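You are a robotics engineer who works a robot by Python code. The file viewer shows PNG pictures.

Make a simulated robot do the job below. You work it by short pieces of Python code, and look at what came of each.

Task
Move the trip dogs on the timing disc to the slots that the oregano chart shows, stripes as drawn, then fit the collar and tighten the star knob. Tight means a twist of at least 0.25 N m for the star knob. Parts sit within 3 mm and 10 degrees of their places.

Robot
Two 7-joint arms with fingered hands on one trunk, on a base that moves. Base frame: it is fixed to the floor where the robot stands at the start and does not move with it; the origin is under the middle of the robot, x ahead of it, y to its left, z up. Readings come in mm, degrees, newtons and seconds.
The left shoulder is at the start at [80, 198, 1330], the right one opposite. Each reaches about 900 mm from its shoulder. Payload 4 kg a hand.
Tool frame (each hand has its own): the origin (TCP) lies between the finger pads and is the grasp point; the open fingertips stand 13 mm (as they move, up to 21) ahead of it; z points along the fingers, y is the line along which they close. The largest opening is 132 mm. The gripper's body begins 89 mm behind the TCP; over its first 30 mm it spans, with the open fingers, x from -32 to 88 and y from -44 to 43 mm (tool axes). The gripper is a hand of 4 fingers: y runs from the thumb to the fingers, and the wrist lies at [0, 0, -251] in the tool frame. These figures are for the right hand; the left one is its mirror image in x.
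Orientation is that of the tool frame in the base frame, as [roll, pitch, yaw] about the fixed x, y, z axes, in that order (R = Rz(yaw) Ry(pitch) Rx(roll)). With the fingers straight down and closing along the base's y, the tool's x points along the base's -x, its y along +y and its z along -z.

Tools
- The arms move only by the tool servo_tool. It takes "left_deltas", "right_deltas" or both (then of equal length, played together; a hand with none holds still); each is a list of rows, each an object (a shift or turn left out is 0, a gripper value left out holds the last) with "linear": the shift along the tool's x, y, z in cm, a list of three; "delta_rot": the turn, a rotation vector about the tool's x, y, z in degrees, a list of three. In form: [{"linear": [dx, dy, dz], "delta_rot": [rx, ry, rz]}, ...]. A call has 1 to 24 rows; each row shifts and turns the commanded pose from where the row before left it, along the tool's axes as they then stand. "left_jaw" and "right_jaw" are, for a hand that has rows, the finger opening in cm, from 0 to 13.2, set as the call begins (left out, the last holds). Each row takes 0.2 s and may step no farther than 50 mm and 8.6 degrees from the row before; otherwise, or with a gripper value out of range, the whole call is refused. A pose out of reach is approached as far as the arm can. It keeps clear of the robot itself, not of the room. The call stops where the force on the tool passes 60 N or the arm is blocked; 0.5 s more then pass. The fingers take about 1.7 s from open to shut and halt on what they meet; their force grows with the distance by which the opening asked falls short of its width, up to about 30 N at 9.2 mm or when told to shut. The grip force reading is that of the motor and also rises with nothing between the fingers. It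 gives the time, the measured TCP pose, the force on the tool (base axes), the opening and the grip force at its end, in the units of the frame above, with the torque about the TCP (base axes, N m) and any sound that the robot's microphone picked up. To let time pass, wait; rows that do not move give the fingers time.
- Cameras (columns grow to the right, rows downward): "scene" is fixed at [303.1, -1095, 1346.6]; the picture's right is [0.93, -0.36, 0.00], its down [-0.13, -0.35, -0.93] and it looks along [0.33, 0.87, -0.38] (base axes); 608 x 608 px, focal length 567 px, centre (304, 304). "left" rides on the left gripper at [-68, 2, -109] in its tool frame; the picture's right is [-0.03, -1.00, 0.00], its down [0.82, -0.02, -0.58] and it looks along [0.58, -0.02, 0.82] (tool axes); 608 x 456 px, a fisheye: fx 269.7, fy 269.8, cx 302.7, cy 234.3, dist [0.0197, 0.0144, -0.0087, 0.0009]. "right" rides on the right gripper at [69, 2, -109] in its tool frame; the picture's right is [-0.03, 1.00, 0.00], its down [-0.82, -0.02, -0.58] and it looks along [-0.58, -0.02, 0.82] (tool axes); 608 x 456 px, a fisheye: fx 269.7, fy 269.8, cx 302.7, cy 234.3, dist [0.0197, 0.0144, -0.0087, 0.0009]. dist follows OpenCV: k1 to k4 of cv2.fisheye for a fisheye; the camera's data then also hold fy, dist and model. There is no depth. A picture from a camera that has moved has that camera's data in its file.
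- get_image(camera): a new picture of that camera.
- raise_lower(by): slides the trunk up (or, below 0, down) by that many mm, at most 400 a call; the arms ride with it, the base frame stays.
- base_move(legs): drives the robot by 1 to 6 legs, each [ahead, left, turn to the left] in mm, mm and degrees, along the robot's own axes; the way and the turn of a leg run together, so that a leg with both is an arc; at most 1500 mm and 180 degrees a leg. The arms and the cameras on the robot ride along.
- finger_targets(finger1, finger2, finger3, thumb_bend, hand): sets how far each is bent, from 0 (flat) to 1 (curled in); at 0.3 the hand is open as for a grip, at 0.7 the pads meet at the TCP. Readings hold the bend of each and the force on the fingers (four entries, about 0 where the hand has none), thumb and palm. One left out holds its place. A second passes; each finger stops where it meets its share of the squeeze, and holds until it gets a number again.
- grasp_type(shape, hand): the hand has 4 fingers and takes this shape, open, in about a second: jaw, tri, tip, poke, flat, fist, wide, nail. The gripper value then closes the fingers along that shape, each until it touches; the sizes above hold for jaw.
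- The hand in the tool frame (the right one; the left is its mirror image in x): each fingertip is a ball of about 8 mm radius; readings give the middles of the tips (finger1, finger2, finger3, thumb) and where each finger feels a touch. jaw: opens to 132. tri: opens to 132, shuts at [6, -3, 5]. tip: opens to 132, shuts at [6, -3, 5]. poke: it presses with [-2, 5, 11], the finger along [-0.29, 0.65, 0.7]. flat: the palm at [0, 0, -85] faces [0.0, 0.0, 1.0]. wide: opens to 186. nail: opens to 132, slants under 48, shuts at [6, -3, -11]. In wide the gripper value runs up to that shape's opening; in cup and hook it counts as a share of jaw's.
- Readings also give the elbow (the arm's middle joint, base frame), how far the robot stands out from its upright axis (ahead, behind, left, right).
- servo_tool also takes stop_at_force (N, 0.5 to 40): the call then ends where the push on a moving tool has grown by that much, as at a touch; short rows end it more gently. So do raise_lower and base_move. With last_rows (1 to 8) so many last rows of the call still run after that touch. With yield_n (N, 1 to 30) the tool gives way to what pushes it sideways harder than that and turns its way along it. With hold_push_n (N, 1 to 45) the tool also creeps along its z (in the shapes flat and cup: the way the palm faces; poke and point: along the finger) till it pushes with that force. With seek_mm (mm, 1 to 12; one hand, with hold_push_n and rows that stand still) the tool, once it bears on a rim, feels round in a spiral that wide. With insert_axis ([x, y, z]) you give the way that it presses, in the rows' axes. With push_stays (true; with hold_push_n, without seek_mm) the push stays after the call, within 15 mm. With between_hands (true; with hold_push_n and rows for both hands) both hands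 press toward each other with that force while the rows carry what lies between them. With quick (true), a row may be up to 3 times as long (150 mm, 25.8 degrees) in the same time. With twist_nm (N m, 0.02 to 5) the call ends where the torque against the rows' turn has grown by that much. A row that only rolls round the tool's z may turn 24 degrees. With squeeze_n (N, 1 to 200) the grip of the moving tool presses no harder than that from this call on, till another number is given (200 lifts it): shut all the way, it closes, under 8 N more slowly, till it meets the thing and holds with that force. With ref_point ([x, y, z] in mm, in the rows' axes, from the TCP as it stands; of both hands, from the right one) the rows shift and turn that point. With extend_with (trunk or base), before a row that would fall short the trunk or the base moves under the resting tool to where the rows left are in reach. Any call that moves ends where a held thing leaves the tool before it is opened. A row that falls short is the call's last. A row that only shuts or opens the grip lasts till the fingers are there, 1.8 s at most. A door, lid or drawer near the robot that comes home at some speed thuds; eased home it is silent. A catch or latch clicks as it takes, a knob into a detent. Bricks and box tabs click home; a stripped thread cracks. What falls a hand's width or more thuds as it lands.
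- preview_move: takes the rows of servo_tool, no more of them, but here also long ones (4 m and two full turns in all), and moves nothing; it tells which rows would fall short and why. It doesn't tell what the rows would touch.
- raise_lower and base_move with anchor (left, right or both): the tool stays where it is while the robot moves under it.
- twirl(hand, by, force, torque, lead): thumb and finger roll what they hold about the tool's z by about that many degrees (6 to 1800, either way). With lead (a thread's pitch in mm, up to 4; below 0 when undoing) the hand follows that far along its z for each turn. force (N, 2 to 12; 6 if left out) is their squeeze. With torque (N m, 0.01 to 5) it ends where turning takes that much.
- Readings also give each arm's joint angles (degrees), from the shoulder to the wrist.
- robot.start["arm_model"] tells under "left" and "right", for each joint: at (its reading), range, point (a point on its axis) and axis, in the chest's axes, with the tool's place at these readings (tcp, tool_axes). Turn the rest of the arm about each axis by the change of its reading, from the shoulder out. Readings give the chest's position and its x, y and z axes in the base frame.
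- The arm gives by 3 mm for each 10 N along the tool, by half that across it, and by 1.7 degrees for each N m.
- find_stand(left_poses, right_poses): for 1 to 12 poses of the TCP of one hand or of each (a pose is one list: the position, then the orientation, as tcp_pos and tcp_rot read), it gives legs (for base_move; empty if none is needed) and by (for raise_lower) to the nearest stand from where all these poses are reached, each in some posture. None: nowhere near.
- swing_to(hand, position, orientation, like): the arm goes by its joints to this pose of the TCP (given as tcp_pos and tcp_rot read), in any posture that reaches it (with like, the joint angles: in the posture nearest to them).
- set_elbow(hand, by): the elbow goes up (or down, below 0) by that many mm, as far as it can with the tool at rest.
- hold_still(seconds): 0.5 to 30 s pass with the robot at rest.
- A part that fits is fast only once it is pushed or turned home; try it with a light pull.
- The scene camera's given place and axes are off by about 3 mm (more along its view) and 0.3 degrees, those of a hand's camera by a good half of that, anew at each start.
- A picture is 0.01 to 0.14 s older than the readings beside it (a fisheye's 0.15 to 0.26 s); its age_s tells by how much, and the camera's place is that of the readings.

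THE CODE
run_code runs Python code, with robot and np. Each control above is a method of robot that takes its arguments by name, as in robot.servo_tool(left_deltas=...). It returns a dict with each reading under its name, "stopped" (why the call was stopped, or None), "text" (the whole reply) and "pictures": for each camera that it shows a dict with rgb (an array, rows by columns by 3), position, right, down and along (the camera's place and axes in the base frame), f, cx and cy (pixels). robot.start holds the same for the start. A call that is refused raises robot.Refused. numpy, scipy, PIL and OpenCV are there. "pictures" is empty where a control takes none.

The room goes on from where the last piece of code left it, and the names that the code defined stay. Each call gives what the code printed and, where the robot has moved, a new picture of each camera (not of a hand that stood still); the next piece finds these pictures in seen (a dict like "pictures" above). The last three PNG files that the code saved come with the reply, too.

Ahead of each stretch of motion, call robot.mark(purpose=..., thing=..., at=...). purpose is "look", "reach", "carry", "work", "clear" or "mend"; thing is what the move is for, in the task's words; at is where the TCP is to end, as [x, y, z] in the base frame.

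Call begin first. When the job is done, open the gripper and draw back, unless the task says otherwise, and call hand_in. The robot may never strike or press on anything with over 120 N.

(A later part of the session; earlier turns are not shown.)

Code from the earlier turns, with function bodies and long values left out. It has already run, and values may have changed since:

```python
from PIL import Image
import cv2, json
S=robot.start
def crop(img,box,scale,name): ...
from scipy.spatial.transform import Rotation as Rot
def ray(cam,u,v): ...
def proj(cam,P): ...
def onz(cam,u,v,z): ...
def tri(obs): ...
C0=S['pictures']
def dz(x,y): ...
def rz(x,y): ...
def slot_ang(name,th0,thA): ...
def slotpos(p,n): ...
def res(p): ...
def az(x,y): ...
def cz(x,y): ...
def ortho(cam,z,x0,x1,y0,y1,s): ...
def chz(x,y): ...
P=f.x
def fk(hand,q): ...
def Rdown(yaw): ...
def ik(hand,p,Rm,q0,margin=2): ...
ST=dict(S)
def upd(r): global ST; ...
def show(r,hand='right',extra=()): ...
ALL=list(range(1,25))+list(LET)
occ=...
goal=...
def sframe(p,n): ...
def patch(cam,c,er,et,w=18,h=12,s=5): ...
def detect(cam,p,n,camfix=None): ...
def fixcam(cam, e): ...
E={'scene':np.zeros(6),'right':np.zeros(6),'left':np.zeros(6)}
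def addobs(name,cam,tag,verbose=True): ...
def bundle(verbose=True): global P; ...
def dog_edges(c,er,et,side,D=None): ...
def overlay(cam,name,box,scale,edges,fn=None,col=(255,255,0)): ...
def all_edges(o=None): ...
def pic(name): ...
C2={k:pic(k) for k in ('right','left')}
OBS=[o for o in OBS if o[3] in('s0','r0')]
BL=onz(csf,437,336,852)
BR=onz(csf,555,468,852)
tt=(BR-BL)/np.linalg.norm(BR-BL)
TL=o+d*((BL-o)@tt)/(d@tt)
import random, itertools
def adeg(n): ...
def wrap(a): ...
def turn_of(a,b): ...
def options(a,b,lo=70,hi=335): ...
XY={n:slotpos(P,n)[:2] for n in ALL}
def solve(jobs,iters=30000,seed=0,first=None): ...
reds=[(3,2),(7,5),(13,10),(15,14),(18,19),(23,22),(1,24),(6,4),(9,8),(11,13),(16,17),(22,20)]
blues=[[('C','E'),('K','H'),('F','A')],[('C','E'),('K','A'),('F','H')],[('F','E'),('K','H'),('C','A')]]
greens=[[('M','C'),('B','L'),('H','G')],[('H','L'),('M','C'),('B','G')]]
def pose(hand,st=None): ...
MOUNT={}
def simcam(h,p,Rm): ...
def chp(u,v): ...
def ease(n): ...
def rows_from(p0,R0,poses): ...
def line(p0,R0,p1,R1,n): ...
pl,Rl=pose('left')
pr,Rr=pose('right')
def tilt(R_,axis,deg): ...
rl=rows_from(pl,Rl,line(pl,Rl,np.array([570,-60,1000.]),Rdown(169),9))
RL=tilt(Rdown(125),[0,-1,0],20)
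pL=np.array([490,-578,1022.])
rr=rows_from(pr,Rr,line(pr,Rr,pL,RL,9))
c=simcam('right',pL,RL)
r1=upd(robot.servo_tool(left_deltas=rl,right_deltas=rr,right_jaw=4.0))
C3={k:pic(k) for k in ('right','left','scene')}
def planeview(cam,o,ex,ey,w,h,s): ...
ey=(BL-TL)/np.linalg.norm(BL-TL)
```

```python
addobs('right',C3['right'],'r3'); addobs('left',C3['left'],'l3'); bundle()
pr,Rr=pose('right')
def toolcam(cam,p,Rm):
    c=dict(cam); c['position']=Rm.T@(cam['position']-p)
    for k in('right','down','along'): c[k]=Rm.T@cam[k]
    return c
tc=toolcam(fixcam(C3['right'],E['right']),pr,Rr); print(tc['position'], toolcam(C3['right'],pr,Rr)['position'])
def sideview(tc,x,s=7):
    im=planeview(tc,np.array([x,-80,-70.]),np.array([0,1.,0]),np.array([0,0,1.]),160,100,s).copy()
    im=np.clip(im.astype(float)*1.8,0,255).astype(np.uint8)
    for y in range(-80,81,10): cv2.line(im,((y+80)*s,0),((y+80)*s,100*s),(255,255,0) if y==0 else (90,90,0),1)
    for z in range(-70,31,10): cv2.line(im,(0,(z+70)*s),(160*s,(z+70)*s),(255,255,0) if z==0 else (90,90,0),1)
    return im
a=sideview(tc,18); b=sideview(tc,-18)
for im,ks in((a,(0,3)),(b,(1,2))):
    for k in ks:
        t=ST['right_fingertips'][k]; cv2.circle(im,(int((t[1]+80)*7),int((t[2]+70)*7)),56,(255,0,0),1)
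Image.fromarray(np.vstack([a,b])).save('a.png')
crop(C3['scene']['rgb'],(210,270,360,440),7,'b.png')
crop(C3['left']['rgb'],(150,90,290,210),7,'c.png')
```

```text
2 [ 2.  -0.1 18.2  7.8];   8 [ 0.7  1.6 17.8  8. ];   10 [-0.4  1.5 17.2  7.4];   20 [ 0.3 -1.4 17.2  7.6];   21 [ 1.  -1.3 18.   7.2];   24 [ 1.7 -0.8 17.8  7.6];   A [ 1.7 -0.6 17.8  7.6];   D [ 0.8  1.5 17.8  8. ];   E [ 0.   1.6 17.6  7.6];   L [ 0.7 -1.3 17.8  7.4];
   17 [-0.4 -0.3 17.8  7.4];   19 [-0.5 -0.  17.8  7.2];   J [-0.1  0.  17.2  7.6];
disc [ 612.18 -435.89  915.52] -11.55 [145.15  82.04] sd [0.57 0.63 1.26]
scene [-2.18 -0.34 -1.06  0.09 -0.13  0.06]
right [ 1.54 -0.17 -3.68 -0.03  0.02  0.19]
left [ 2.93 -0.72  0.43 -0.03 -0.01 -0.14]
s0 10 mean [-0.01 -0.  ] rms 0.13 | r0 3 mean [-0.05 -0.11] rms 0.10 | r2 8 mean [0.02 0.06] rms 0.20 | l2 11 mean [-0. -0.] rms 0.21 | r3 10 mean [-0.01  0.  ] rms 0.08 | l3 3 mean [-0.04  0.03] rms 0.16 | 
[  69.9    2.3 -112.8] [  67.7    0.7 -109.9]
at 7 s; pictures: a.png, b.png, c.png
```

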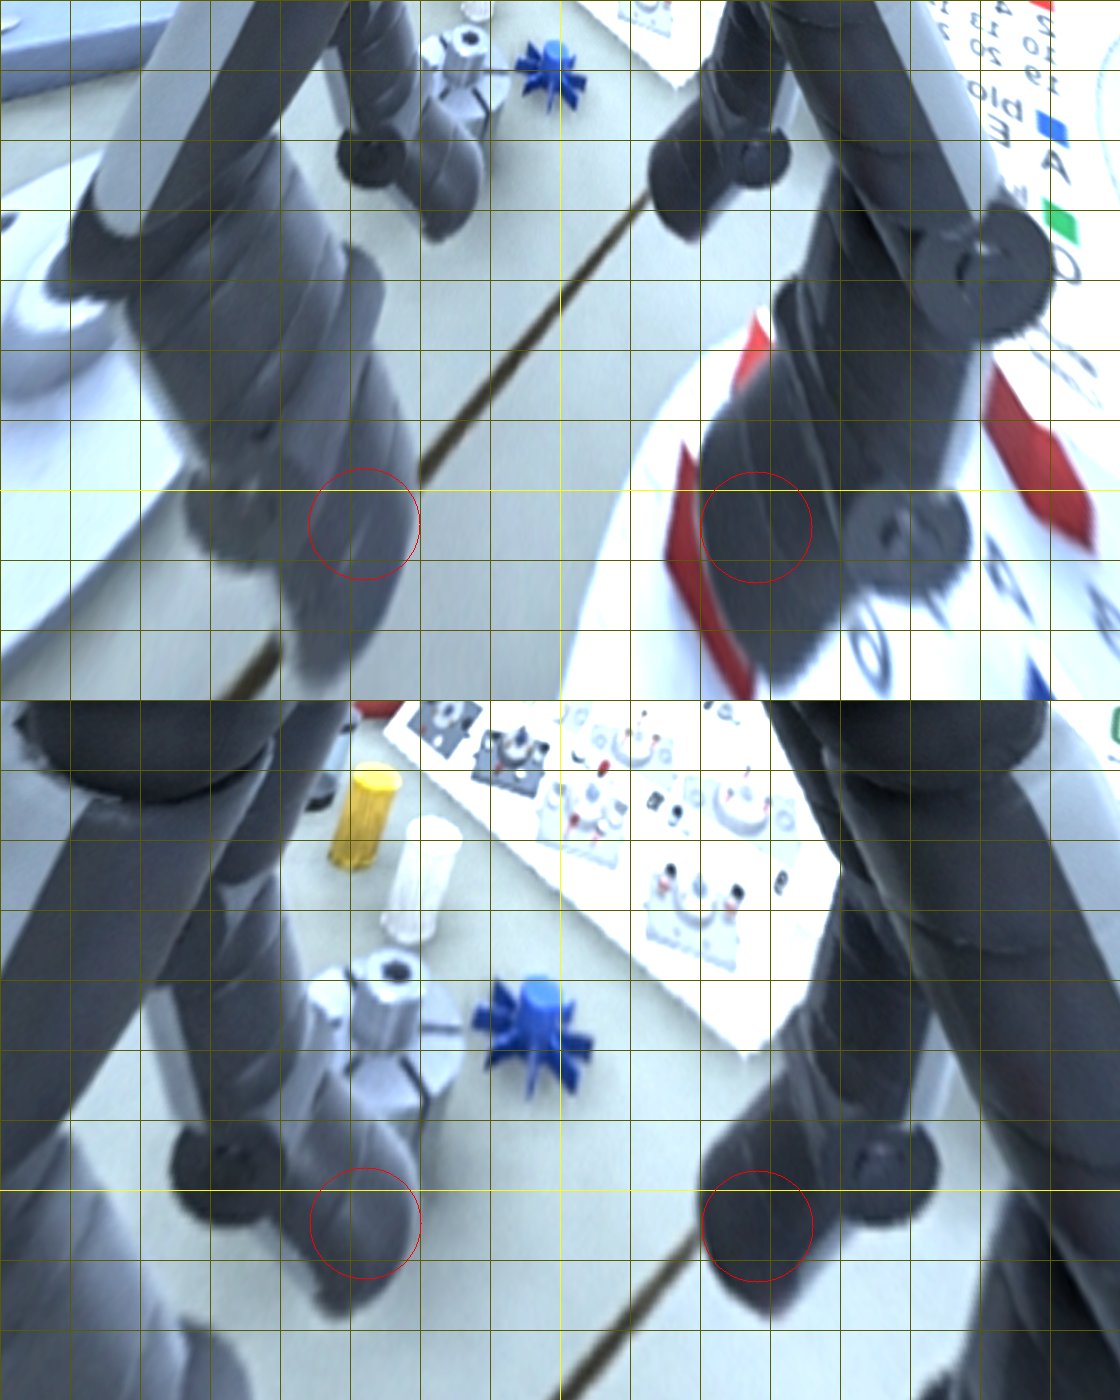

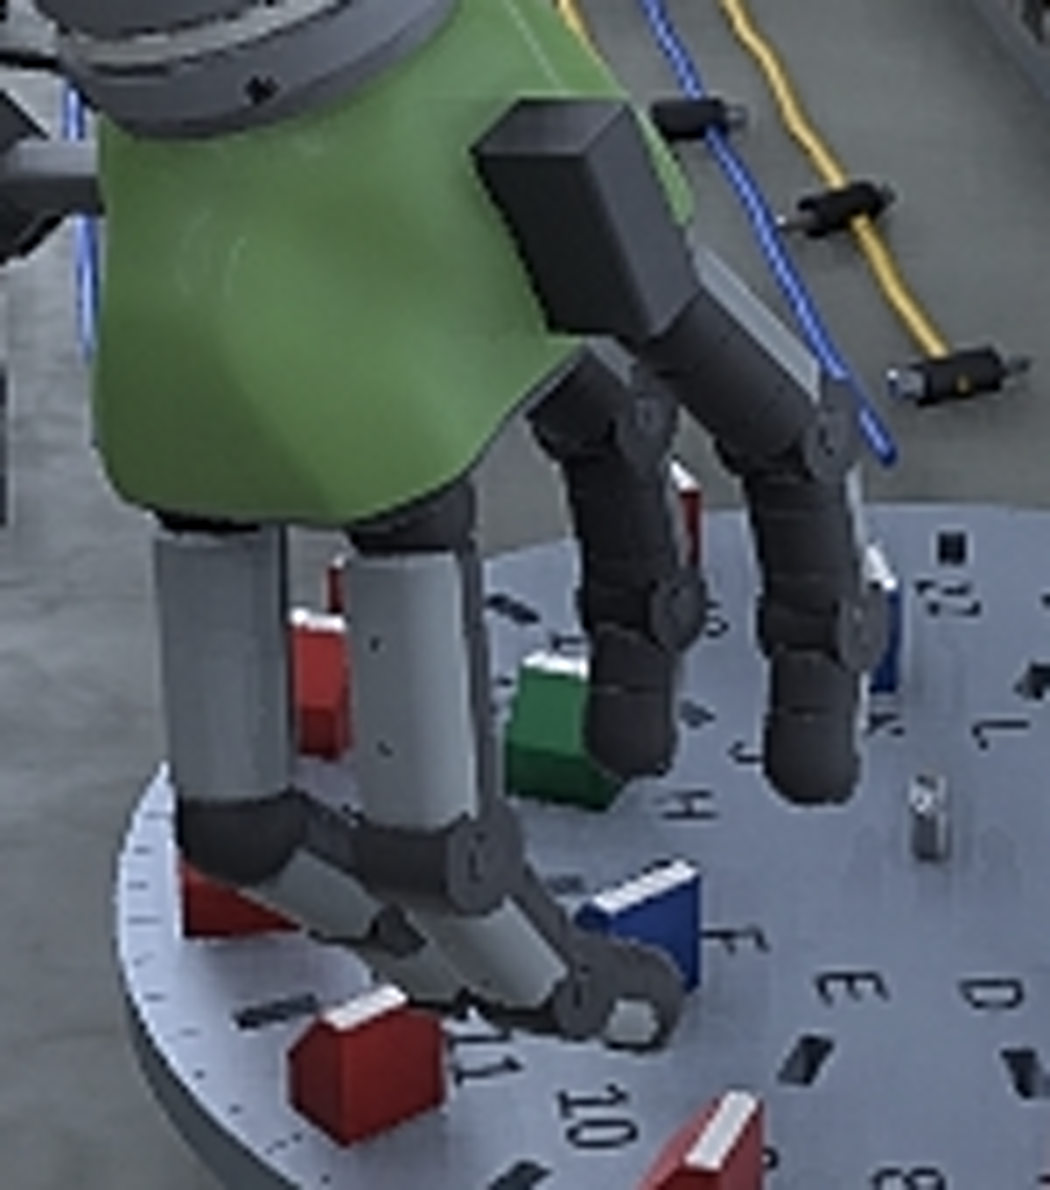

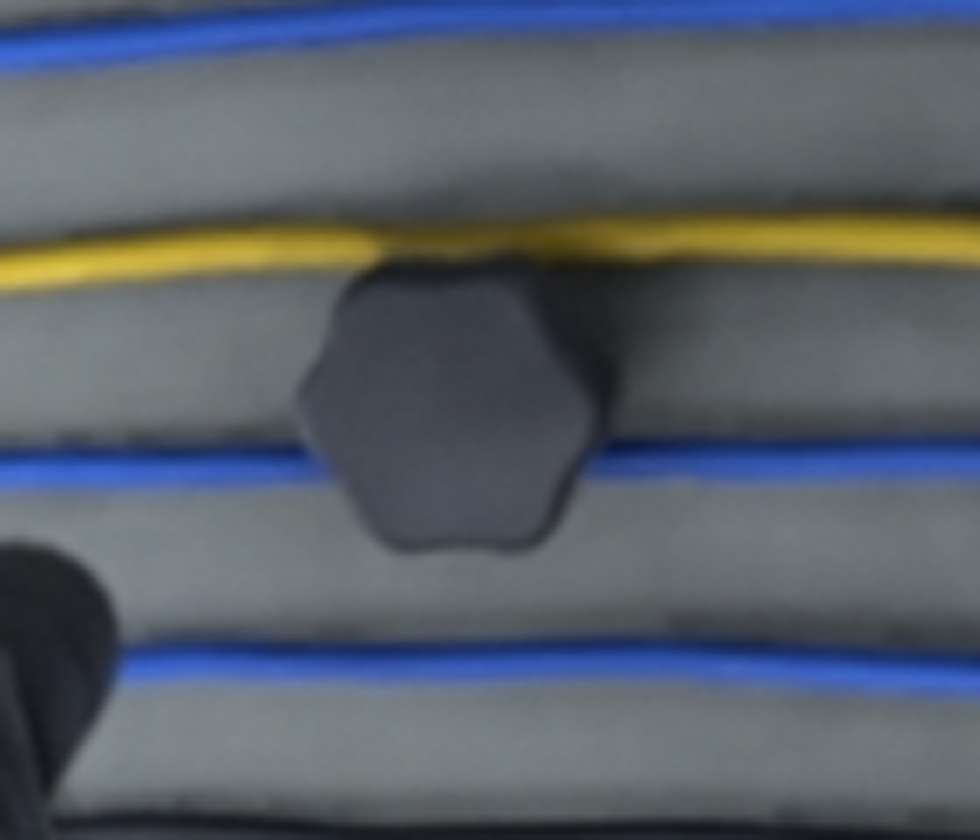

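```python
tc0=toolcam(fixcam(C0['right'],E['right']),*pose('right',S))
def onx(cam,u,v,x):
    o,d=ray(cam,u,v); return o+d*(x-o[0])/d[0]
print('DIP132',onx(tc0,*rz(1057,428),26.5),'PIP132',onx(tc0,*rz(1103,517),27),'DIP40',onx(tc,404,179,26.5),'PIP40',onx(tc,453,220,27))
d132=onx(tc0,*rz(1057,428),26.5)[1:]; p132=onx(tc0,*rz(1103,517),27)[1:]; d40=onx(tc,404,179,26.5)[1:]; p40=onx(tc,453,220,27)[1:]
def finger_pts(w):
    s=(w-40)/92; t=np.array([w/2+8,5.]); d=d40+(d132-d40)*s; p=p40+(p132-p40)*s
    return np.array([t+(d-t)*u for u in np.linspace(0,1,8)]+[d+(p-d)*u for u in np.linspace(0.15,1,6)])
def dog_cloud(n,side):
    c,er,et=sframe(P,n); s=1 if side=='ccw' else -1; pts=[]
    prof=[(-9,0),(-9,14),(3,27),(9,27),(9,0)]
    for t in np.arange(-9,9.1,1.5):
        top=min(27,14+(t+9)*13/12)
        for z in list(np.arange(0,top,1.5))+[top]:
            for a in (np.arange(-12,12.1,1.5) if (z==top or abs(t)==9) else (-12,12)): pts.append(c+er*a+et*s*t+[0,0,z])
    return np.array(pts)
from scipy.spatial import cKDTree
TREE={(n,s):cKDTree(dog_cloud(n,s)) for n in ALL for s in('cw','ccw')}
HG=13.5; WO=34
def hand_cloud(n,idle):
    c,er,et=sframe(P,n); s=1 if idle=='ccw' else -1; pts=[]
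    for w in (WO,24,14):
        fp=finger_pts(w)
        for tt_ in ((0,36) if w>=24 else (36,)):
            for sg in(-1,1):
                pts+= [c+er*sg*y+et*s*tt_+[0,0,HG+5-z] for y,z in fp]
    return np.array(pts)
CLR={}
for n in ALL:
    for idle in('cw','ccw'):
        hc=hand_cloud(n,idle)
        for m in ALL:
            if m!=n and np.linalg.norm(XY[n]-XY[m])<110:
                for s in('cw','ccw'): CLR[n,idle,m,s]=TREE[m,s].query(hc)[0].min()-8.3
for n in (1,2,'A'):
    print(n,{(m,s):round(float(v),1) for (a,i,m,s),v in CLR.items() if a==n and i=='cw' and v<10})
```

```text
DIP132 [ 26.5  67.4 -19.1] PIP132 [ 27.   58.7 -49.4] DIP40 [ 26.5  43.5 -13.3] PIP40 [ 27.  50. -46.]
1 {(2, 'cw'): -7.0, (2, 'ccw'): -7.0, ('A', 'cw'): 2.3, ('A', 'ccw'): 2.3, ('B', 'ccw'): 9.8}
2 {(3, 'cw'): -7.0, (3, 'ccw'): -7.0, ('B', 'cw'): 7.3}
A {(1, 'cw'): 2.3, (1, 'ccw'): 2.3, (2, 'cw'): -2.3, (2, 'ccw'): -0.0, ('B', 'cw'): -7.4, ('B', 'ccw'): -7.4}
at 7 s; pictures: none, as the robot has not moved
```

```python
OPP={'cw':'ccw','ccw':'cw'}
NEAR={}
for (a,i,m,s),v in CLR.items():
    if v<7: NEAR.setdefault((a,i),[]).append((m,s,v))
def clear_at(n,idle,state):
    return min([v for m,s,v in NEAR.get((n,idle),[]) if state.get(m)==s]+[7])
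def job_clear(a,b,state):
    flip=state[a]!=goal[b][1]; st={k:v for k,v in state.items() if k!=a}; out=[]
    for idle in('cw','ccw'):
        c1=clear_at(a,idle,st); c2=clear_at(b,OPP[idle] if flip else idle,st)
        pen=sum(8 if c<1.5 else (0.7 if c<6 else 0) for c in(c1,c2))
        out.append((pen,idle,round(float(c1),1),round(float(c2),1)))
    return out
DD={(a,b):float(np.linalg.norm(XY[a]-XY[b])) for a in ALL for b in ALL}
def solve2(jobs,iters=12000,seed=0,y_start=125,p_start=(491,-577)):
    rnd=random.Random(seed); OP={j:options(*j) for j in jobs}; N=len(jobs)
    def cost(order,ret=False):
        state={k:v[1] for k,v in occ.items()}; pen=0; info=[]
        for a,b in order:
            if b in state: return 1e9
            jc=job_clear(a,b,state); pen+=min(jc)[0]; info.append(jc)
            del state[a]; state[b]=goal[b][1]
        st=[(0,y_start,[])]; last=None
        for j in order:
            dist=DD[last,j[0]] if last else float(np.linalg.norm(XY[j[0]]-p_start))
            ns=[]
            for y0,y1 in OP[j]:
                c,y,pa=min(((c+abs(y0-y)/60+dist/200+abs(y1-y0)/60,y,pa) for c,y,pa in st),key=lambda z:z[0])
                ns.append((c,y1,pa+[(j,round(float(y0),1),round(float(y1),1))] if ret else pa))
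            st=ns; last=j[1]
        b=min(st,key=lambda z:z[0]); return (b[0]+pen,pen,b[2],info) if ret else b[0]+pen
    while True:
        od=jobs[:]; rnd.shuffle(od); c=cost(od)
        if c<1e8: break
    best=(c,od)
    for it in range(iters):
        T=1.5*(1-it/iters)+.02; n=od[:]; i,k=sorted(rnd.sample(range(N),2)); m=rnd.random()
        if m<.25: n[i:k+1]=n[i:k+1][::-1]
        elif m<.65: x=n.pop(rnd.choice((i,k))); n.insert(rnd.randrange(N),x)
        else: seg=n[i:k+1]; del n[i:k+1]; q=rnd.randrange(len(n)+1); n[q:q]=seg
        c2=cost(n)
        if c2<c or rnd.random()<np.exp(max(-50,(c-c2)/T)): od,c=n,c2
        if c<best[0]: best=(c,od)
    return cost(best[1],True)
import time; t0=time.time(); sols=[]
for bl in blues:
  for gr in greens:
    for sd in range(2):
        b=solve2(reds+bl+gr,12000,sd); sols.append(b); print(round(b[0],1),round(b[1],1),bl,gr,round(time.time()-t0))
sols.sort(key=lambda z:z[0])
for j,i in zip(sols[0][2],sols[0][3]): print(j,i)
```

```text
65.1 31.0 [('C', 'E'), ('K', 'H'), ('F', 'A')] [('M', 'C'), ('B', 'L'), ('H', 'G')] 6
62.3 24.4 [('C', 'E'), ('K', 'H'), ('F', 'A')] [('M', 'C'), ('B', 'L'), ('H', 'G')] 12
60.0 25.1 [('C', 'E'), ('K', 'H'), ('F', 'A')] [('H', 'L'), ('M', 'C'), ('B', 'G')] 17
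60.3 25.1 [('C', 'E'), ('K', 'H'), ('F', 'A')] [('H', 'L'), ('M', 'C'), ('B', 'G')] 23
60.6 26.5 [('C', 'E'), ('K', 'A'), ('F', 'H')] [('M', 'C'), ('B', 'L'), ('H', 'G')] 29
63.3 25.8 [('C', 'E'), ('K', 'A'), ('F', 'H')] [('M', 'C'), ('B', 'L'), ('H', 'G')] 35
60.6 23.7 [('C', 'E'), ('K', 'A'), ('F', 'H')] [('H', 'L'), ('M', 'C'), ('B', 'G')] 40
60.4 23.7 [('C', 'E'), ('K', 'A'), ('F', 'H')] [('H', 'L'), ('M', 'C'), ('B', 'G')] 46
62.8 22.3 [('F', 'E'), ('K', 'H'), ('C', 'A')] [('M', 'C'), ('B', 'L'), ('H', 'G')] 51
62.8 22.3 [('F', 'E'), ('K', 'H'), ('C', 'A')] [('M', 'C'), ('B', 'L'), ('H', 'G')] 57
60.1 23.0 [('F', 'E'), ('K', 'H'), ('C', 'A')] [('H', 'L'), ('M', 'C'), ('B', 'G')] 62
64.9 23.0 [('F', 'E'), ('K', 'H'), ('C', 'A')] [('H', 'L'), ('M', 'C'), ('B', 'G')] 67
(('F', 'A'), 108.5, 258.5) [(8.7, 'cw', 2.3, -7.4), (8.7, 'ccw', 2.3, -7.4)]
((1, 24), 258.5, 273.5) [(0.7, 'cw', 2.3, 7.0), (8.7, 'ccw', 2.3, -7.0)]
((3, 2), 228.5, 243.5) [(0.7, 'cw', 2.3, 7.0), (0.7, 'ccw', 2.3, 7.0)]
((6, 4), 183.5, 213.5) [(8, 'cw', -7.0, 7.0), (0, 'ccw', 7.0, 7.0)]
(('C', 'E'), 198.5, 138.5) [(0.7, 'cw', 7.0, 2.3), (8.7, 'ccw', -7.4, 2.3)]
((22, 20), 123.5, 153.5) [(8, 'cw', -7.0, 7.0), (0, 'ccw', 7.0, 7.0)]
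((18, 19), 183.5, 168.5) [(8, 'cw', 7.0, -7.0), (0.7, 'ccw', 7.0, 2.3)]
(('M', 'C'), 108.5, 198.5) [(16, 'cw', -7.4, -7.4), (0.7, 'ccw', 2.3, 7.0)]
((7, 5), 168.5, 198.5) [(0.7, 'cw', 7.0, 2.3), (8, 'ccw', 7.0, -7.0)]
(('H', 'L'), 228.5, 318.5) [(16, 'cw', -0.0, -7.4), (0.7, 'ccw', 2.3, 7.0)]
((23, 22), 288.5, 303.5) [(8, 'cw', -7.0, 7.0), (0, 'ccw', 7.0, 7.0)]
((9, 8), 318.5, 333.5) [(0.7, 'cw', 2.3, 7.0), (0.7, 'ccw', 2.3, 7.0)]
((13, 10), 258.5, 303.5) [(8, 'cw', 7.0, -7.0), (0, 'ccw', 7.0, 7.0)]
((11, 13), 288.5, 258.5) [(0, 'cw', 7.0, 7.0), (8, 'ccw', -7.0, 7.0)]
((16, 17), 213.5, 198.5) [(0, 'cw', 7.0, 7.0), (8, 'ccw', -7.0, 7.0)]
(('K', 'H'), 168.5, 228.5) [(8.7, 'cw', -7.4, 2.3), (1.4, 'ccw', 2.3, 2.3)]
((15, 14), 228.5, 243.5) [(0.7, 'cw', 2.3, 7.0), (8.7, 'ccw', 2.3, -7.0)]
(('B', 'G'), 228.5, 78.5) [(16, 'cw', -7.4, -7.4), (8.7, 'ccw', -7.4, 2.3)]
at 7 s; pictures: none, as the robot has not moved
```

```python
robot.mark(purpose='reach',thing='red trip dog in slot 9',at=[530,-556,934])
r1=upd(robot.finger_targets(finger1=0.6,thumb_bend=0.6,finger2=0.0,finger3=0.0,hand='right')); print(r1['text'])
C4={k:pic(k) for k in ('right','scene')}
crop(C4['scene']['rgb'],(180,270,380,440),6,'a.png')
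crop(C4['right']['rgb'],(0,0,608,456),2,'b.png')
```

```text
t: 8.6
left_tcp_pos: [572.1, -60.3, 999.1]
left_tcp_rot: [179.8, -0.1, 169.2]
left_force: [0.4, 0.2, 1.5]
left_mean force: [-0.07, 0.11, 0.1]
left_ft_torque: [0.0, 0.02, 0.0]
left_width: 131.9
left_grasp_force: 0.0
left_shape: jaw
left_bend: [0.3, 0.3, 0.3, 0.3]
left_finger forces: [0.0, 0.1, 0.0, 0.0, 0.1, 0.0]
left_fingertips: [[-17.6, 74.5, 5.6], [17.7, 74.5, 4.5], [17.6, -74.5, 4.8], [-18.2, -74.5, 5.2]]
left_joint angles: [3.1, -48.5, 91.2, 71.1, 117.4, 150.8, -155.6]
left_elbow: [275.9, -18.4, 1161.2]
right_tcp_pos: [491.0, -577.3, 1023.2]
right_tcp_rot: [163.5, 11.2, 123.6]
right_force: [-0.2, -0.4, -0.1]
right_mean force: [0.15, -0.02, 0.16]
right_ft_torque: [0.02, -0.06, 0.04]
right_width: 34.1
right_grasp_force: 0.1
right_shape: fingers
right_bend: [0.6, 0.2, 0.2, 0.6]
right_finger forces: [0.1, 0.0, 0.0, 0.1, 0.1, 0.1]
right_fingertips: [[18.3, 25.0, 5.4], [-17.9, 84.8, -2.6], [-18.4, -84.2, -2.8], [18.5, -24.4, 5.3]]
right_joint angles: [28.1, -35.2, 62.1, 101.1, 134.9, 146.0, 53.9]
right_elbow: [199.1, -413.9, 1099.4]
trunk travel left (down, up): [-781.0, 59.0]
robot x, y, heading: [147.3, -196.6, -10.5]
stands out: [487.0, 275.0, 298.0, 397.0]
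chest position: [150.3, -197.4, 1371.3]
chest axes: [[0.9818, -0.1899, -0.001], [0.1899, 0.9818, 0.0002], [0.0009, -0.0004, 1.0]]
at 9 s; pictures: scene, right, a.png, b.png
```

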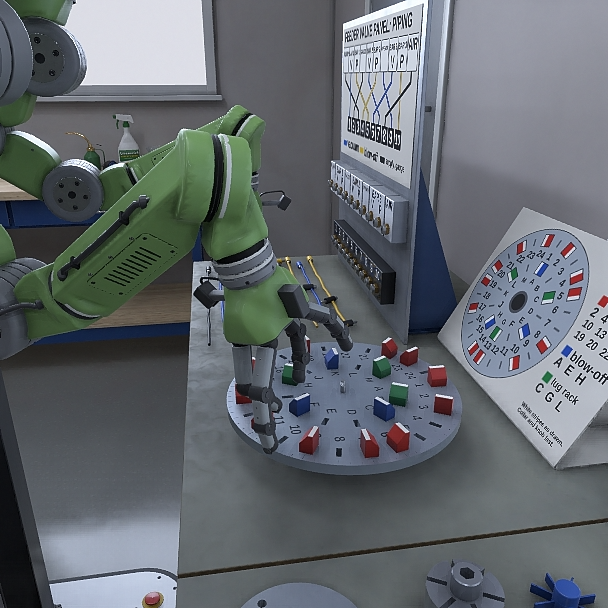

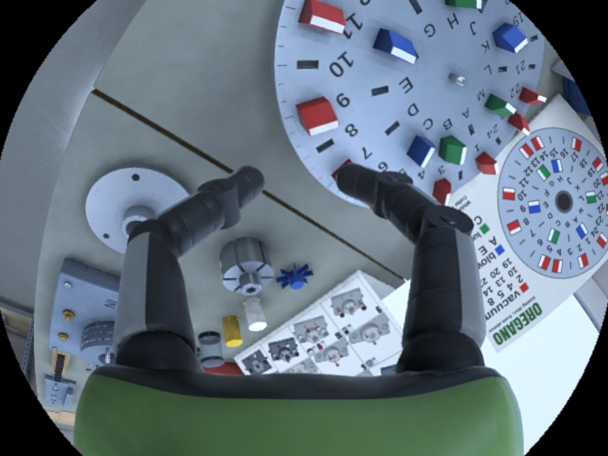

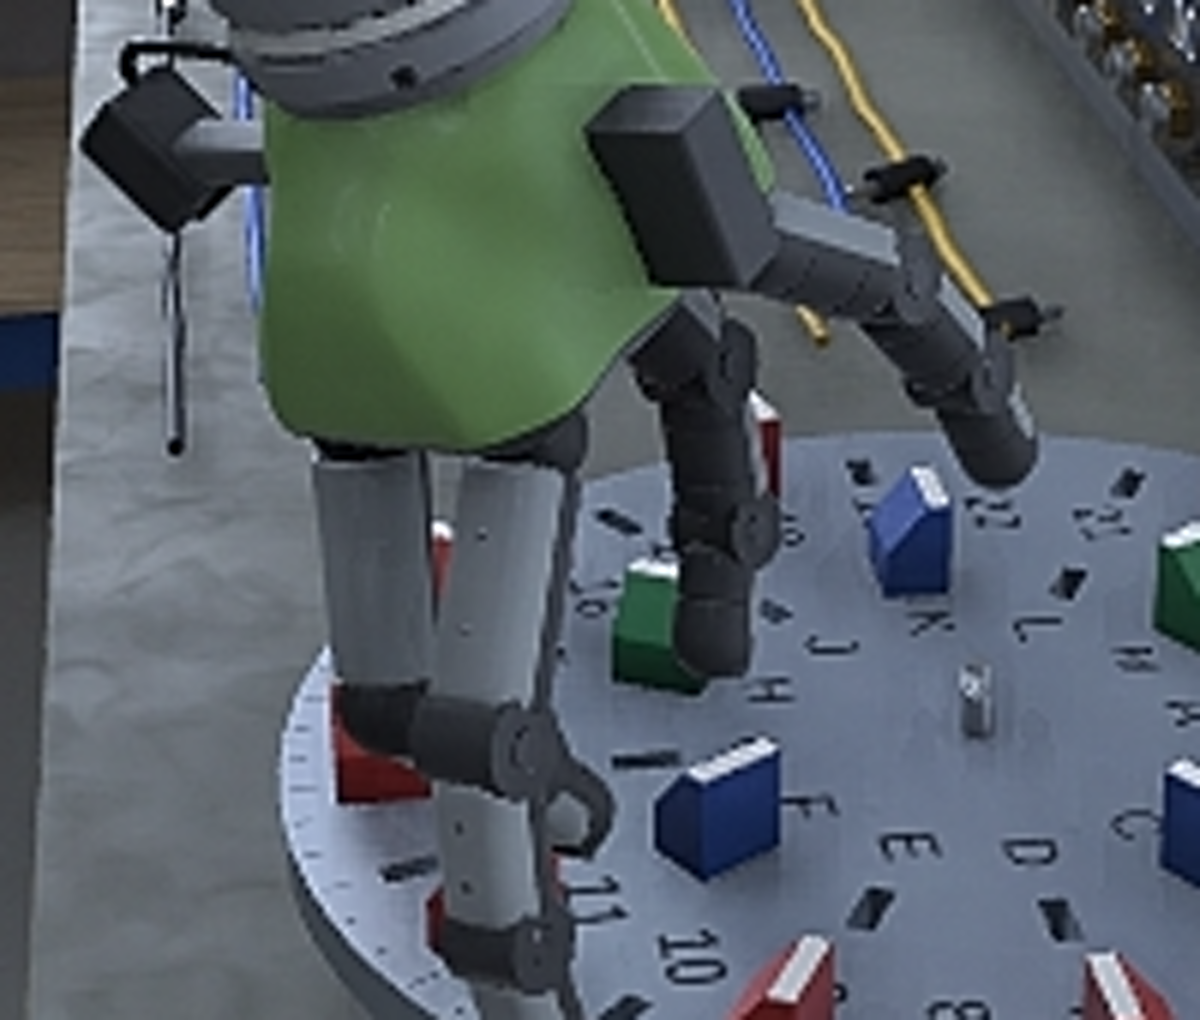

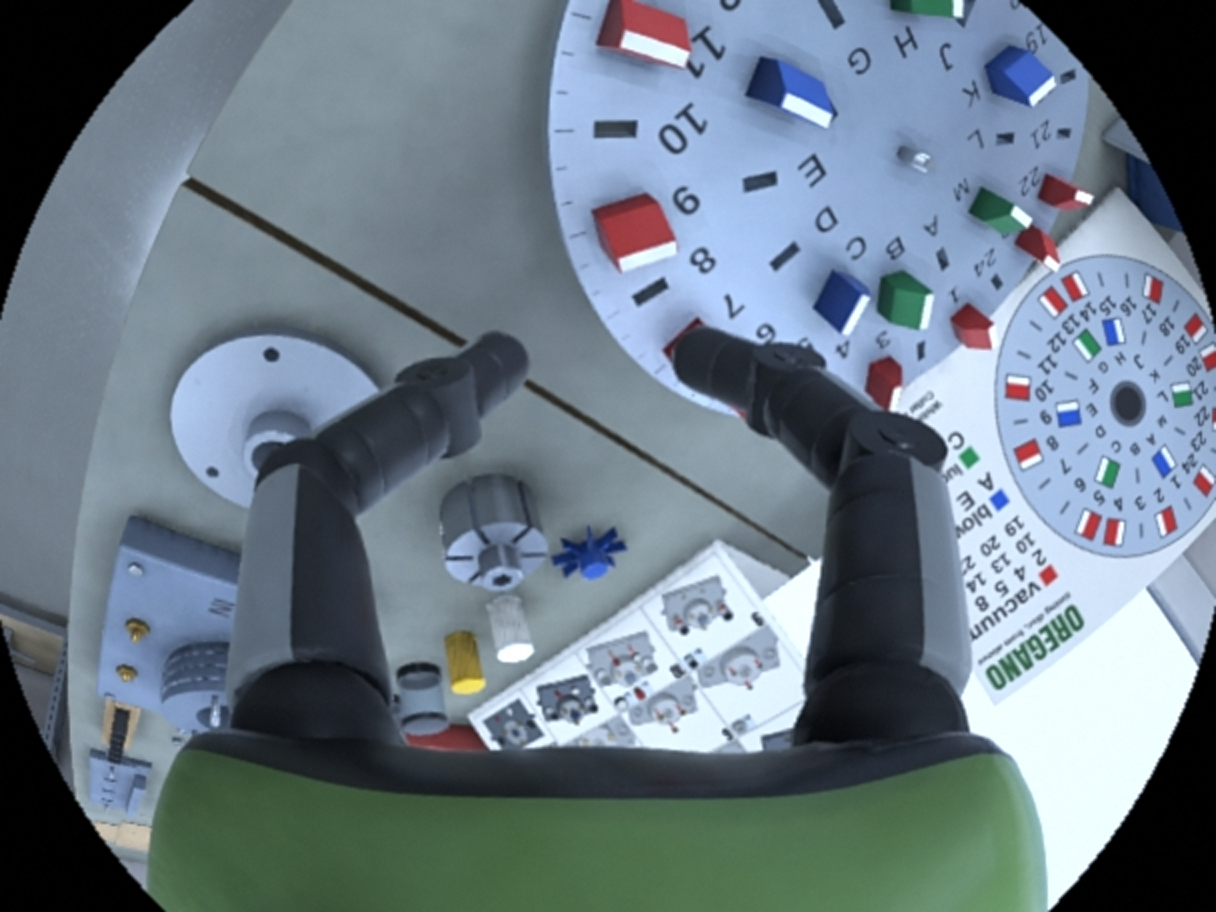

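```python
r1=upd(robot.get_image(camera='right')); print(r1['text'])
s_=pic('scene'); crop(s_['rgb'],(180,270,380,460),5,'a.png')
```

```text
taken
at 9 s; pictures: a.png
```

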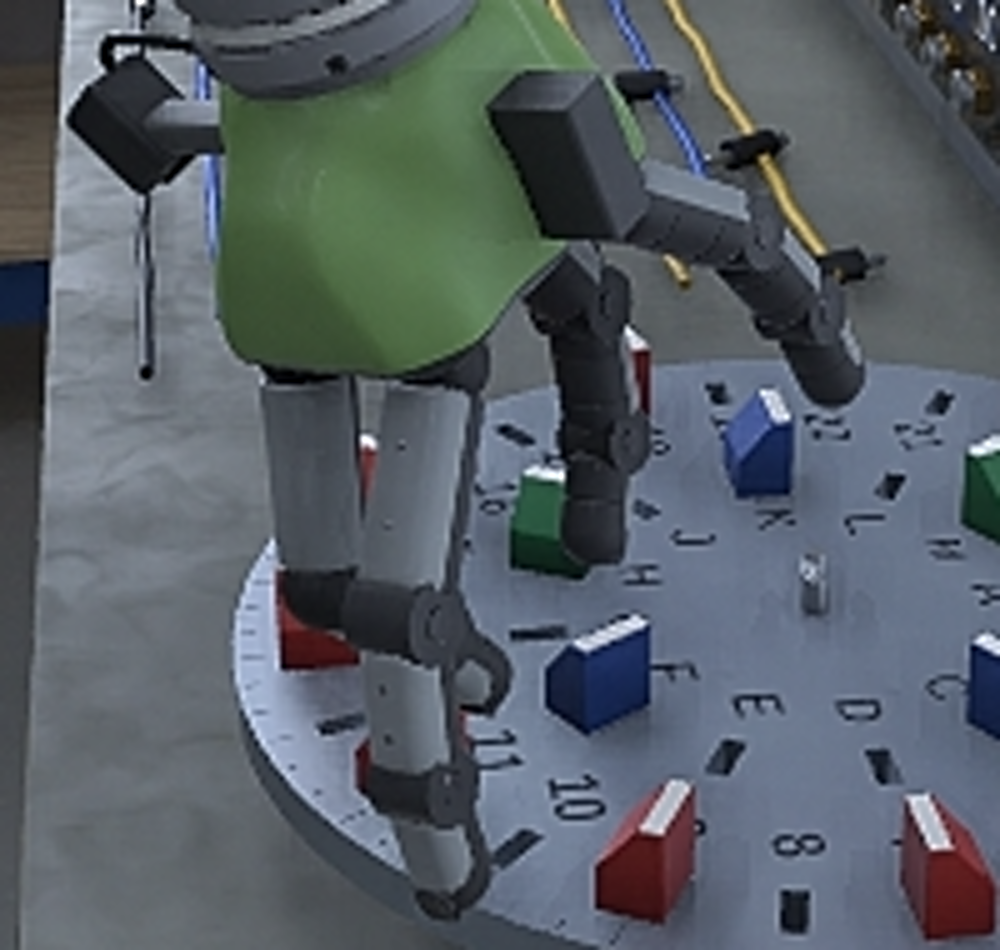

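```python
MS=[]
def add_mount(cam,st=None):
    p,Rm=pose('right',st); M=np.array([cam['right'],cam['down'],cam['along']]).T
    MS.append((Rm.T@(cam['position']-p),Rot.from_matrix(Rm.T@M)))
add_mount(C0['right'],S); add_mount(C3['right'])
MS.append((MOUNT['right'][0],Rot.from_matrix(MOUNT['right'][1])))
def true_pose(cam):
    t=np.mean([m[0] for m in MS],0); Rc=Rot.concatenate([m[1] for m in MS]).mean().as_matrix()
    M=Rot.from_matrix(np.array([cam['right'],cam['down'],cam['along']]).T).as_matrix()
    Rm=M@Rc.T; return cam['position']-Rm@t,Rm
PIN=np.array([18.2,0,5.2])
def yaw_of(Rm): return np.degrees(np.arctan2(Rm[1,0],Rm[0,0]))%360
def tcp_for(pin,yaw): Rm=Rdown(yaw); return np.array(pin,float)-Rm@PIN,Rm
def pin_at(n,h): return slotpos(P,n)+[0,0,h]
def yaw_at(n,near): 
    y=adeg(n)+90; return y+180*round((near-y)/180)
def look(tag=None,bund=False):
    global CAM,TP,TR
    CAM=pic('right'); add_mount(CAM); TP,TR=true_pose(CAM)
    if tag:
        addobs('right',CAM,tag,False)
        if bund: bundle()
def rel(n):
    c,er,et=sframe(P,n); d=TP+TR@PIN-c; y=yaw_of(TR)
    tl=np.degrees(Rot.from_matrix(Rdown(y).T@TR).as_rotvec())
    return 'pinch vs slot %s: radial %.2f tang %.2f height %.2f yaw %.2f tilt %.2f %.2f'%(n,d@er,d@et,d[2],y-yaw_at(n,y),tl[0],tl[1])
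CAM=pic('right'); TP,TR=true_pose(CAM); print(TP,pose('right')[0])
p1,R1=tcp_for(pin_at(9,48),yaw_at(9,138))
robot.mark(purpose='reach',thing='red trip dog in slot 9',at=tcp_for(pin_at(9,HG),yaw_at(9,138))[0].tolist())
r1=upd(robot.servo_tool(right_deltas=rows_from(TP,TR,line(TP,TR,p1,R1,5)))); show(r1,extra=['right_bend','right_fingertips','chest position'])
look('r5',True); print(rel(9))
overlay(CAM,'right',(150,0,560,300),3.5,all_edges(),'a.png');
```

```text
[ 491.1 -577.1 1022.9] [ 491.  -577.3 1023.2]
{'t': 10.1, 'stopped': None, 'right_tcp_pos': [527.3, -556.7, 969.5], 'right_tcp_rot': [-179.8, -0.1, 138.4], 'right_force': [0.5, 0.5, 0.0], 'right_ft_torque': [-0.02, 0.0, 0.0], 'right_width': 32.3, 'right_grasp_force': 0.1, 'right_joint angles': [13.2, -24.5, 70.5, 68.7, 115.5, 152.9, 43.1], 'right_bend': [0.6, 0.01, 0.0, 0.61], 'right_fingertips': [[18.3, 25.0, 5.4], [-17.3, 102.0, -11.1], [-19.2, -102.8, -12.9], [17.1, -21.6, 3.5]], 'chest position': [152.8, -198.1, 1371.6]}
disc [ 611.69 -435.2   916.27] -11.47 [145.13  82.12] sd [0.58 0.54 0.86]
scene [-2.06 -0.74 -0.85  0.12 -0.19  0.02]
right [ 0.77  1.06 -3.39  0.19  0.25  0.17]
left [ 2.3   0.26  0.23 -0.04  0.02 -0.17]
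s0 10 mean [-0.02 -0.  ] rms 0.13 | r0 3 mean [0.1  0.06] rms 0.26 | r2 8 mean [ 0.23 -0.04] rms 0.35 | l2 11 mean [ 0.02 -0.04] rms 0.23 | r3 10 mean [ 0.12 -0.41] rms 0.42 | l3 3 mean [-0.06  0.23] rms 0.22 | r5 9 mean [-0.32  0.55] rms 0.52 | 
pinch vs slot 9: radial 0.73 tang -0.85 height 48.55 yaw -0.16 tilt 0.15 0.02
at 10 s; pictures: scene, right, a.png
```

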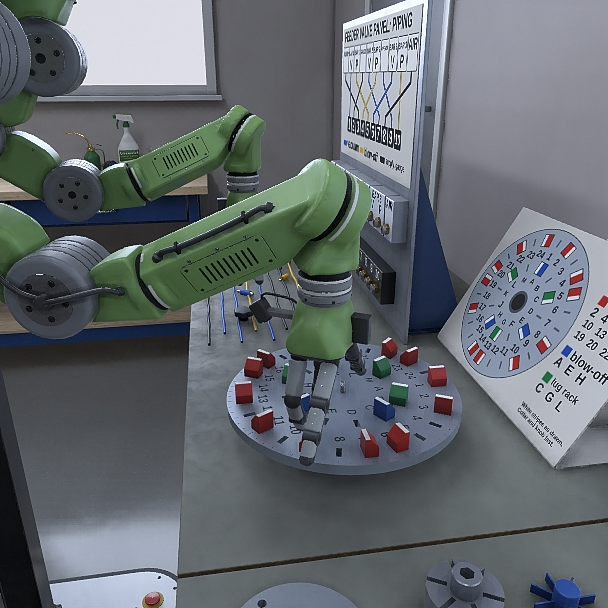

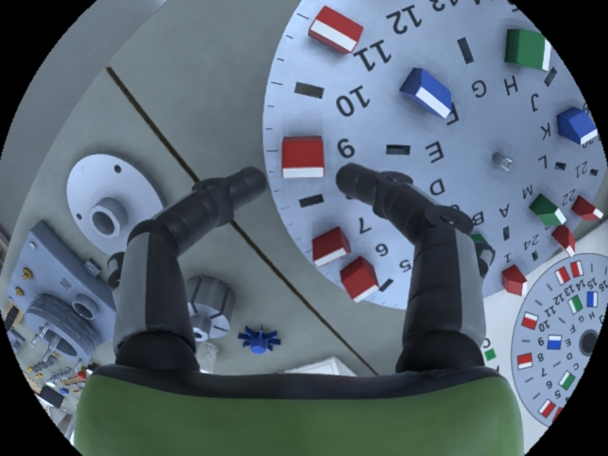

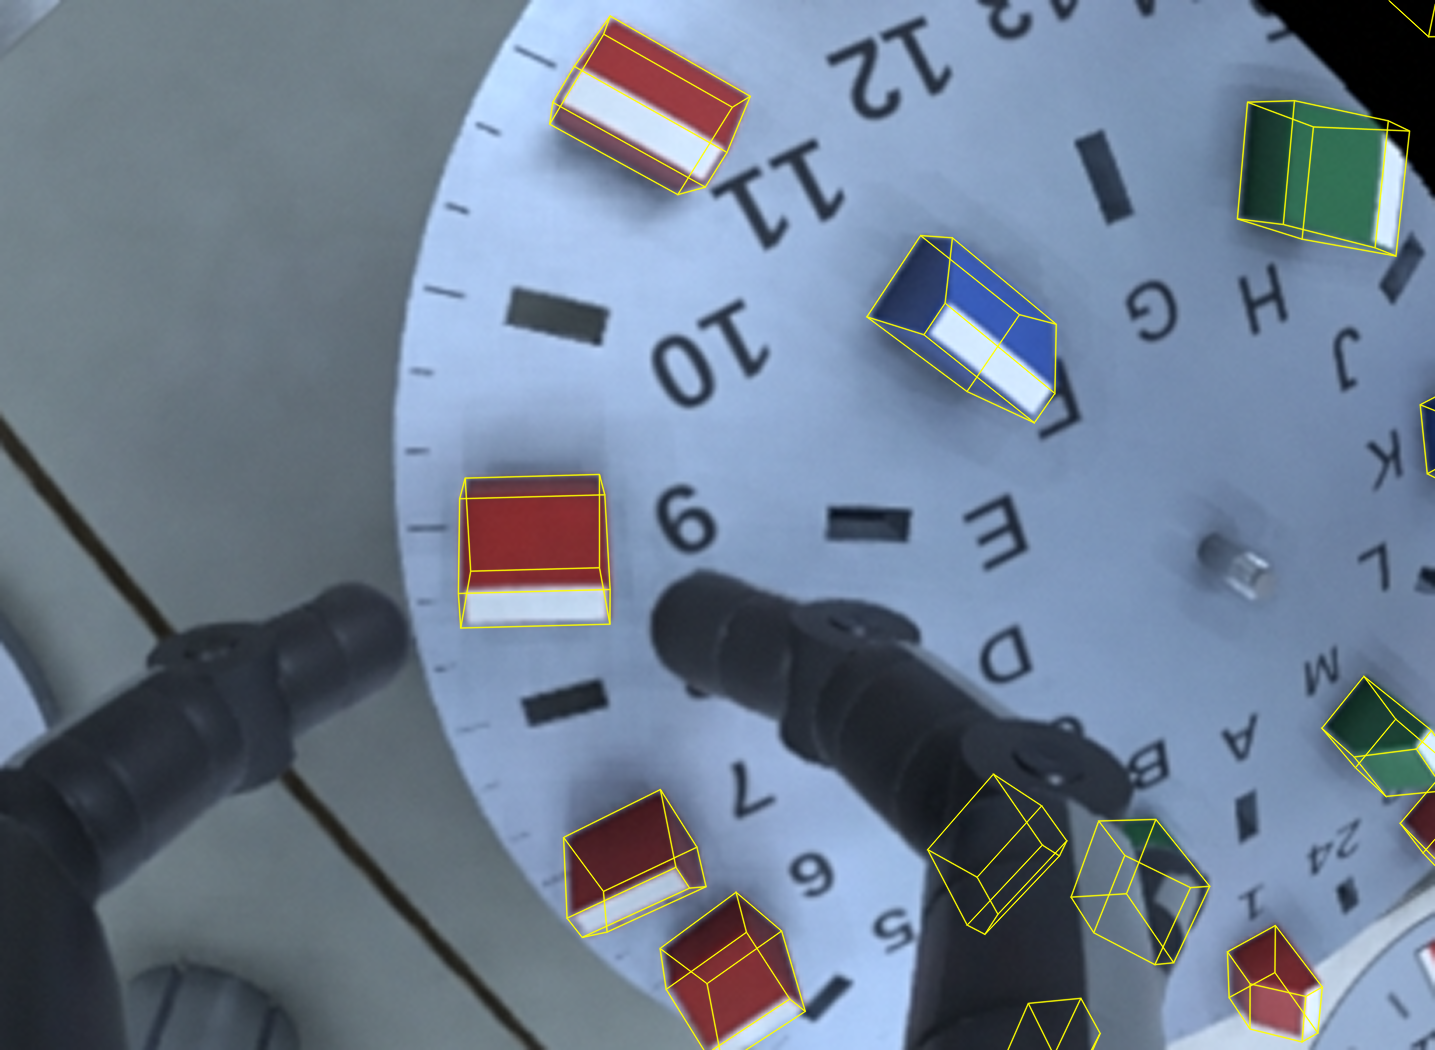

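```python
OBS=[o for o in OBS if o[3]!='r5']; old=CAM
look('r5',True); print(rel(9)); print(CAM['position']-old['position'],CAM['age_s'])
print(np.array([m[0] for m in MS]))
tc=toolcam(fixcam(CAM,E['right']),TP,TR); print(tc['position'])
crop(CAM['rgb'],(200,130,420,230),6,'a.png')
for u,v in[(266.7,180),(335.8,180)]: print(onx(tc,u,v,18))
```

```text
disc [ 611.7  -435.2   916.25] -11.47 [145.12  82.12] sd [0.58 0.54 0.86]
scene [-2.06 -0.73 -0.83  0.12 -0.19  0.02]
right [ 0.77  1.07 -3.38  0.19  0.25  0.17]
left [ 2.29  0.24  0.25 -0.04  0.02 -0.17]
s0 10 mean [-0.02 -0.  ] rms 0.13 | r0 3 mean [0.11 0.06] rms 0.26 | r2 8 mean [ 0.23 -0.04] rms 0.35 | l2 11 mean [ 0.01 -0.04] rms 0.23 | r3 10 mean [ 0.12 -0.41] rms 0.42 | l3 3 mean [-0.06  0.23] rms 0.22 | r5 9 mean [-0.32  0.54] rms 0.52 | 
pinch vs slot 9: radial 0.95 tang -0.88 height 48.48 yaw -0.16 tilt 0.16 0.04
[0. 0. 0.] 0.183
[[  67.6    0.7 -110.1]
 [  67.8    0.8 -109.9]
 [  67.1    0.4 -110.7]
 [  67.5    1.9 -110.8]
 [  67.5    1.9 -110.8]]
[  68.5    1.9 -113.8]
[ 18.  -15.7   3.4]
[18.  16.7  1.4]
at 10 s; pictures: a.png
```

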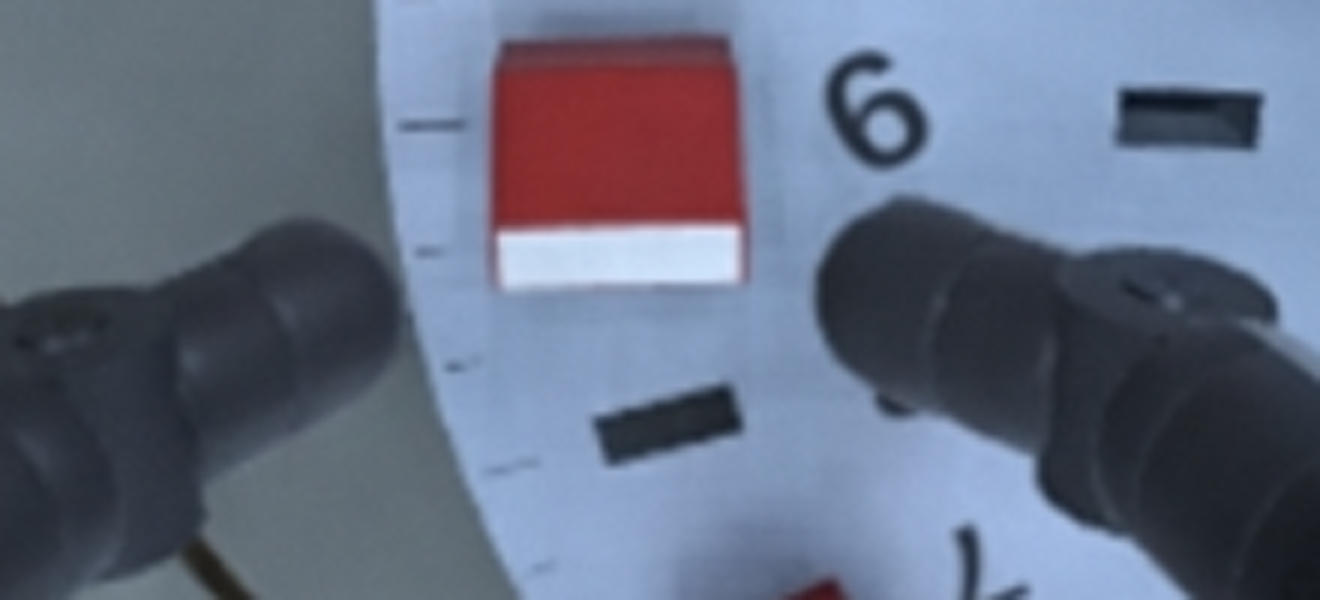

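```python
MS.pop()
p1,R1=tcp_for(pin_at(9,HG),yaw_at(9,138))
r1=upd(robot.servo_tool(right_deltas=rows_from(TP,TR,line(TP,TR,p1,R1,3)))); show(r1,extra=['right_fingertips','chest position'])
look('r6'); print(rel(9)); CA=CAM
r1=upd(robot.finger_targets(finger1=0.7,thumb_bend=0.7,hand='right')); print(r1['text'])
look('r7',True); print(rel(9))
a=overlay(CA,'right',(230,120,380,230),6,all_edges()); b=overlay(CAM,'right',(230,120,380,230),6,all_edges())
Image.fromarray(np.vstack([a,b])).save('a.png')
```

```text
{'t': 11.0, 'stopped': None, 'right_tcp_pos': [530.6, -556.3, 934.4], 'right_tcp_rot': [-179.9, 0.0, 138.4], 'right_force': [-0.6, -0.2, -0.6], 'right_ft_torque': [-0.03, 0.0, 0.01], 'right_width': 32.1, 'right_grasp_force': 0.0, 'right_joint angles': [13.0, -22.1, 62.2, 70.9, 122.8, 144.1, 50.6], 'right_fingertips': [[18.3, 25.0, 5.4], [-17.6, 102.4, -12.1], [-19.2, -102.8, -12.9], [17.1, -21.6, 3.5]], 'chest position': [152.3, -198.0, 1372.1]}
pinch vs slot 9: radial -1.06 tang 0.54 height 12.00 yaw -0.29 tilt 0.09 0.03
t: 12.0
left_tcp_pos: [570.5, -61.9, 1000.4]
left_tcp_rot: [179.8, 0.0, 169.1]
left_force: [0.7, 0.9, -0.9]
left_mean force: [0.23, 0.01, 0.13]
left_ft_torque: [0.04, -0.03, 0.0]
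left_width: 131.9
left_grasp_force: 0.1
left_shape: jaw
left_bend: [0.3, 0.3, 0.3, 0.3]
left_finger forces: [0.0, 0.0, 0.0, 0.0, 0.0, 0.1]
left_fingertips: [[-17.6, 74.5, 5.6], [17.7, 74.5, 4.5], [17.6, -74.5, 4.8], [-18.2, -74.5, 5.2]]
left_joint angles: [3.1, -48.4, 91.0, 71.2, 117.5, 150.7, -155.5]
left_elbow: [275.9, -18.4, 1161.2]
right_tcp_pos: [527.0, -560.0, 937.7]
right_tcp_rot: [-179.9, 0.1, 138.7]
right_force: [-7.2, -6.9, 5.2]
right_mean force: [-2.87, -3.03, 2.7]
right_ft_torque: [0.09, 0.12, 0.18]
right_width: 19.2
right_grasp_force: 15.8
right_shape: fingers
right_bend: [0.58, 0.0, 0.0, 0.72]
right_finger forces: [10.0, 0.0, 0.0, 0.1, 21.0, 0.1]
right_fingertips: [[17.7, 24.9, 10.3], [-17.6, 102.4, -12.1], [-19.2, -102.8, -12.9], [18.9, -8.6, 7.1]]
right_touch: [[18.1, 20.1, 8.9], -, -, [19.0, -3.6, 8.2]]
right_joint angles: [13.2, -22.2, 62.7, 70.6, 122.3, 144.4, 49.8]
right_elbow: [257.4, -435.6, 1114.3]
trunk travel left (down, up): [-781.0, 59.0]
robot x, y, heading: [147.2, -196.7, -10.6]
stands out: [520.0, 275.0, 296.0, 397.0]
chest position: [149.2, -199.6, 1371.3]
chest axes: [[0.9817, -0.1906, 0.0004], [0.1906, 0.9817, 0.0015], [-0.0006, -0.0015, 1.0]]
disc [ 612.09 -435.2   915.8 ] -11.47 [145.06  82.06] sd [0.57 0.5  0.87]
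scene [-1.8  -0.56 -0.32  0.11 -0.18  0.02]
right [ 1.04  1.01 -3.66  0.15  0.16  0.15]
left [ 2.28 -0.25  0.48 -0.01  0.02 -0.17]
s0 10 mean [-0.01 -0.  ] rms 0.13 | r0 3 mean [ 0.22 -0.18] rms 0.25 | r2 8 mean [ 0.14 -0.04] rms 0.30 | l2 11 mean [ 0.   -0.05] rms 0.23 | r3 10 mean [ 0.2  -0.43] rms 0.47 | l3 3 mean [-0.02  0.23] rms 0.21 | r5 9 mean [-0.32  0.74] rms 0.63 | r6 7 mean [0.5  0.24] rms 0.94 | r7 8 mean [-0.33 -0.09] rms 0.34 | 
pinch vs slot 9: radial 3.66 tang 0.69 height 15.25 yaw 0.11 tilt 0.19 -0.10
at 12 s; pictures: scene, right, a.png
```

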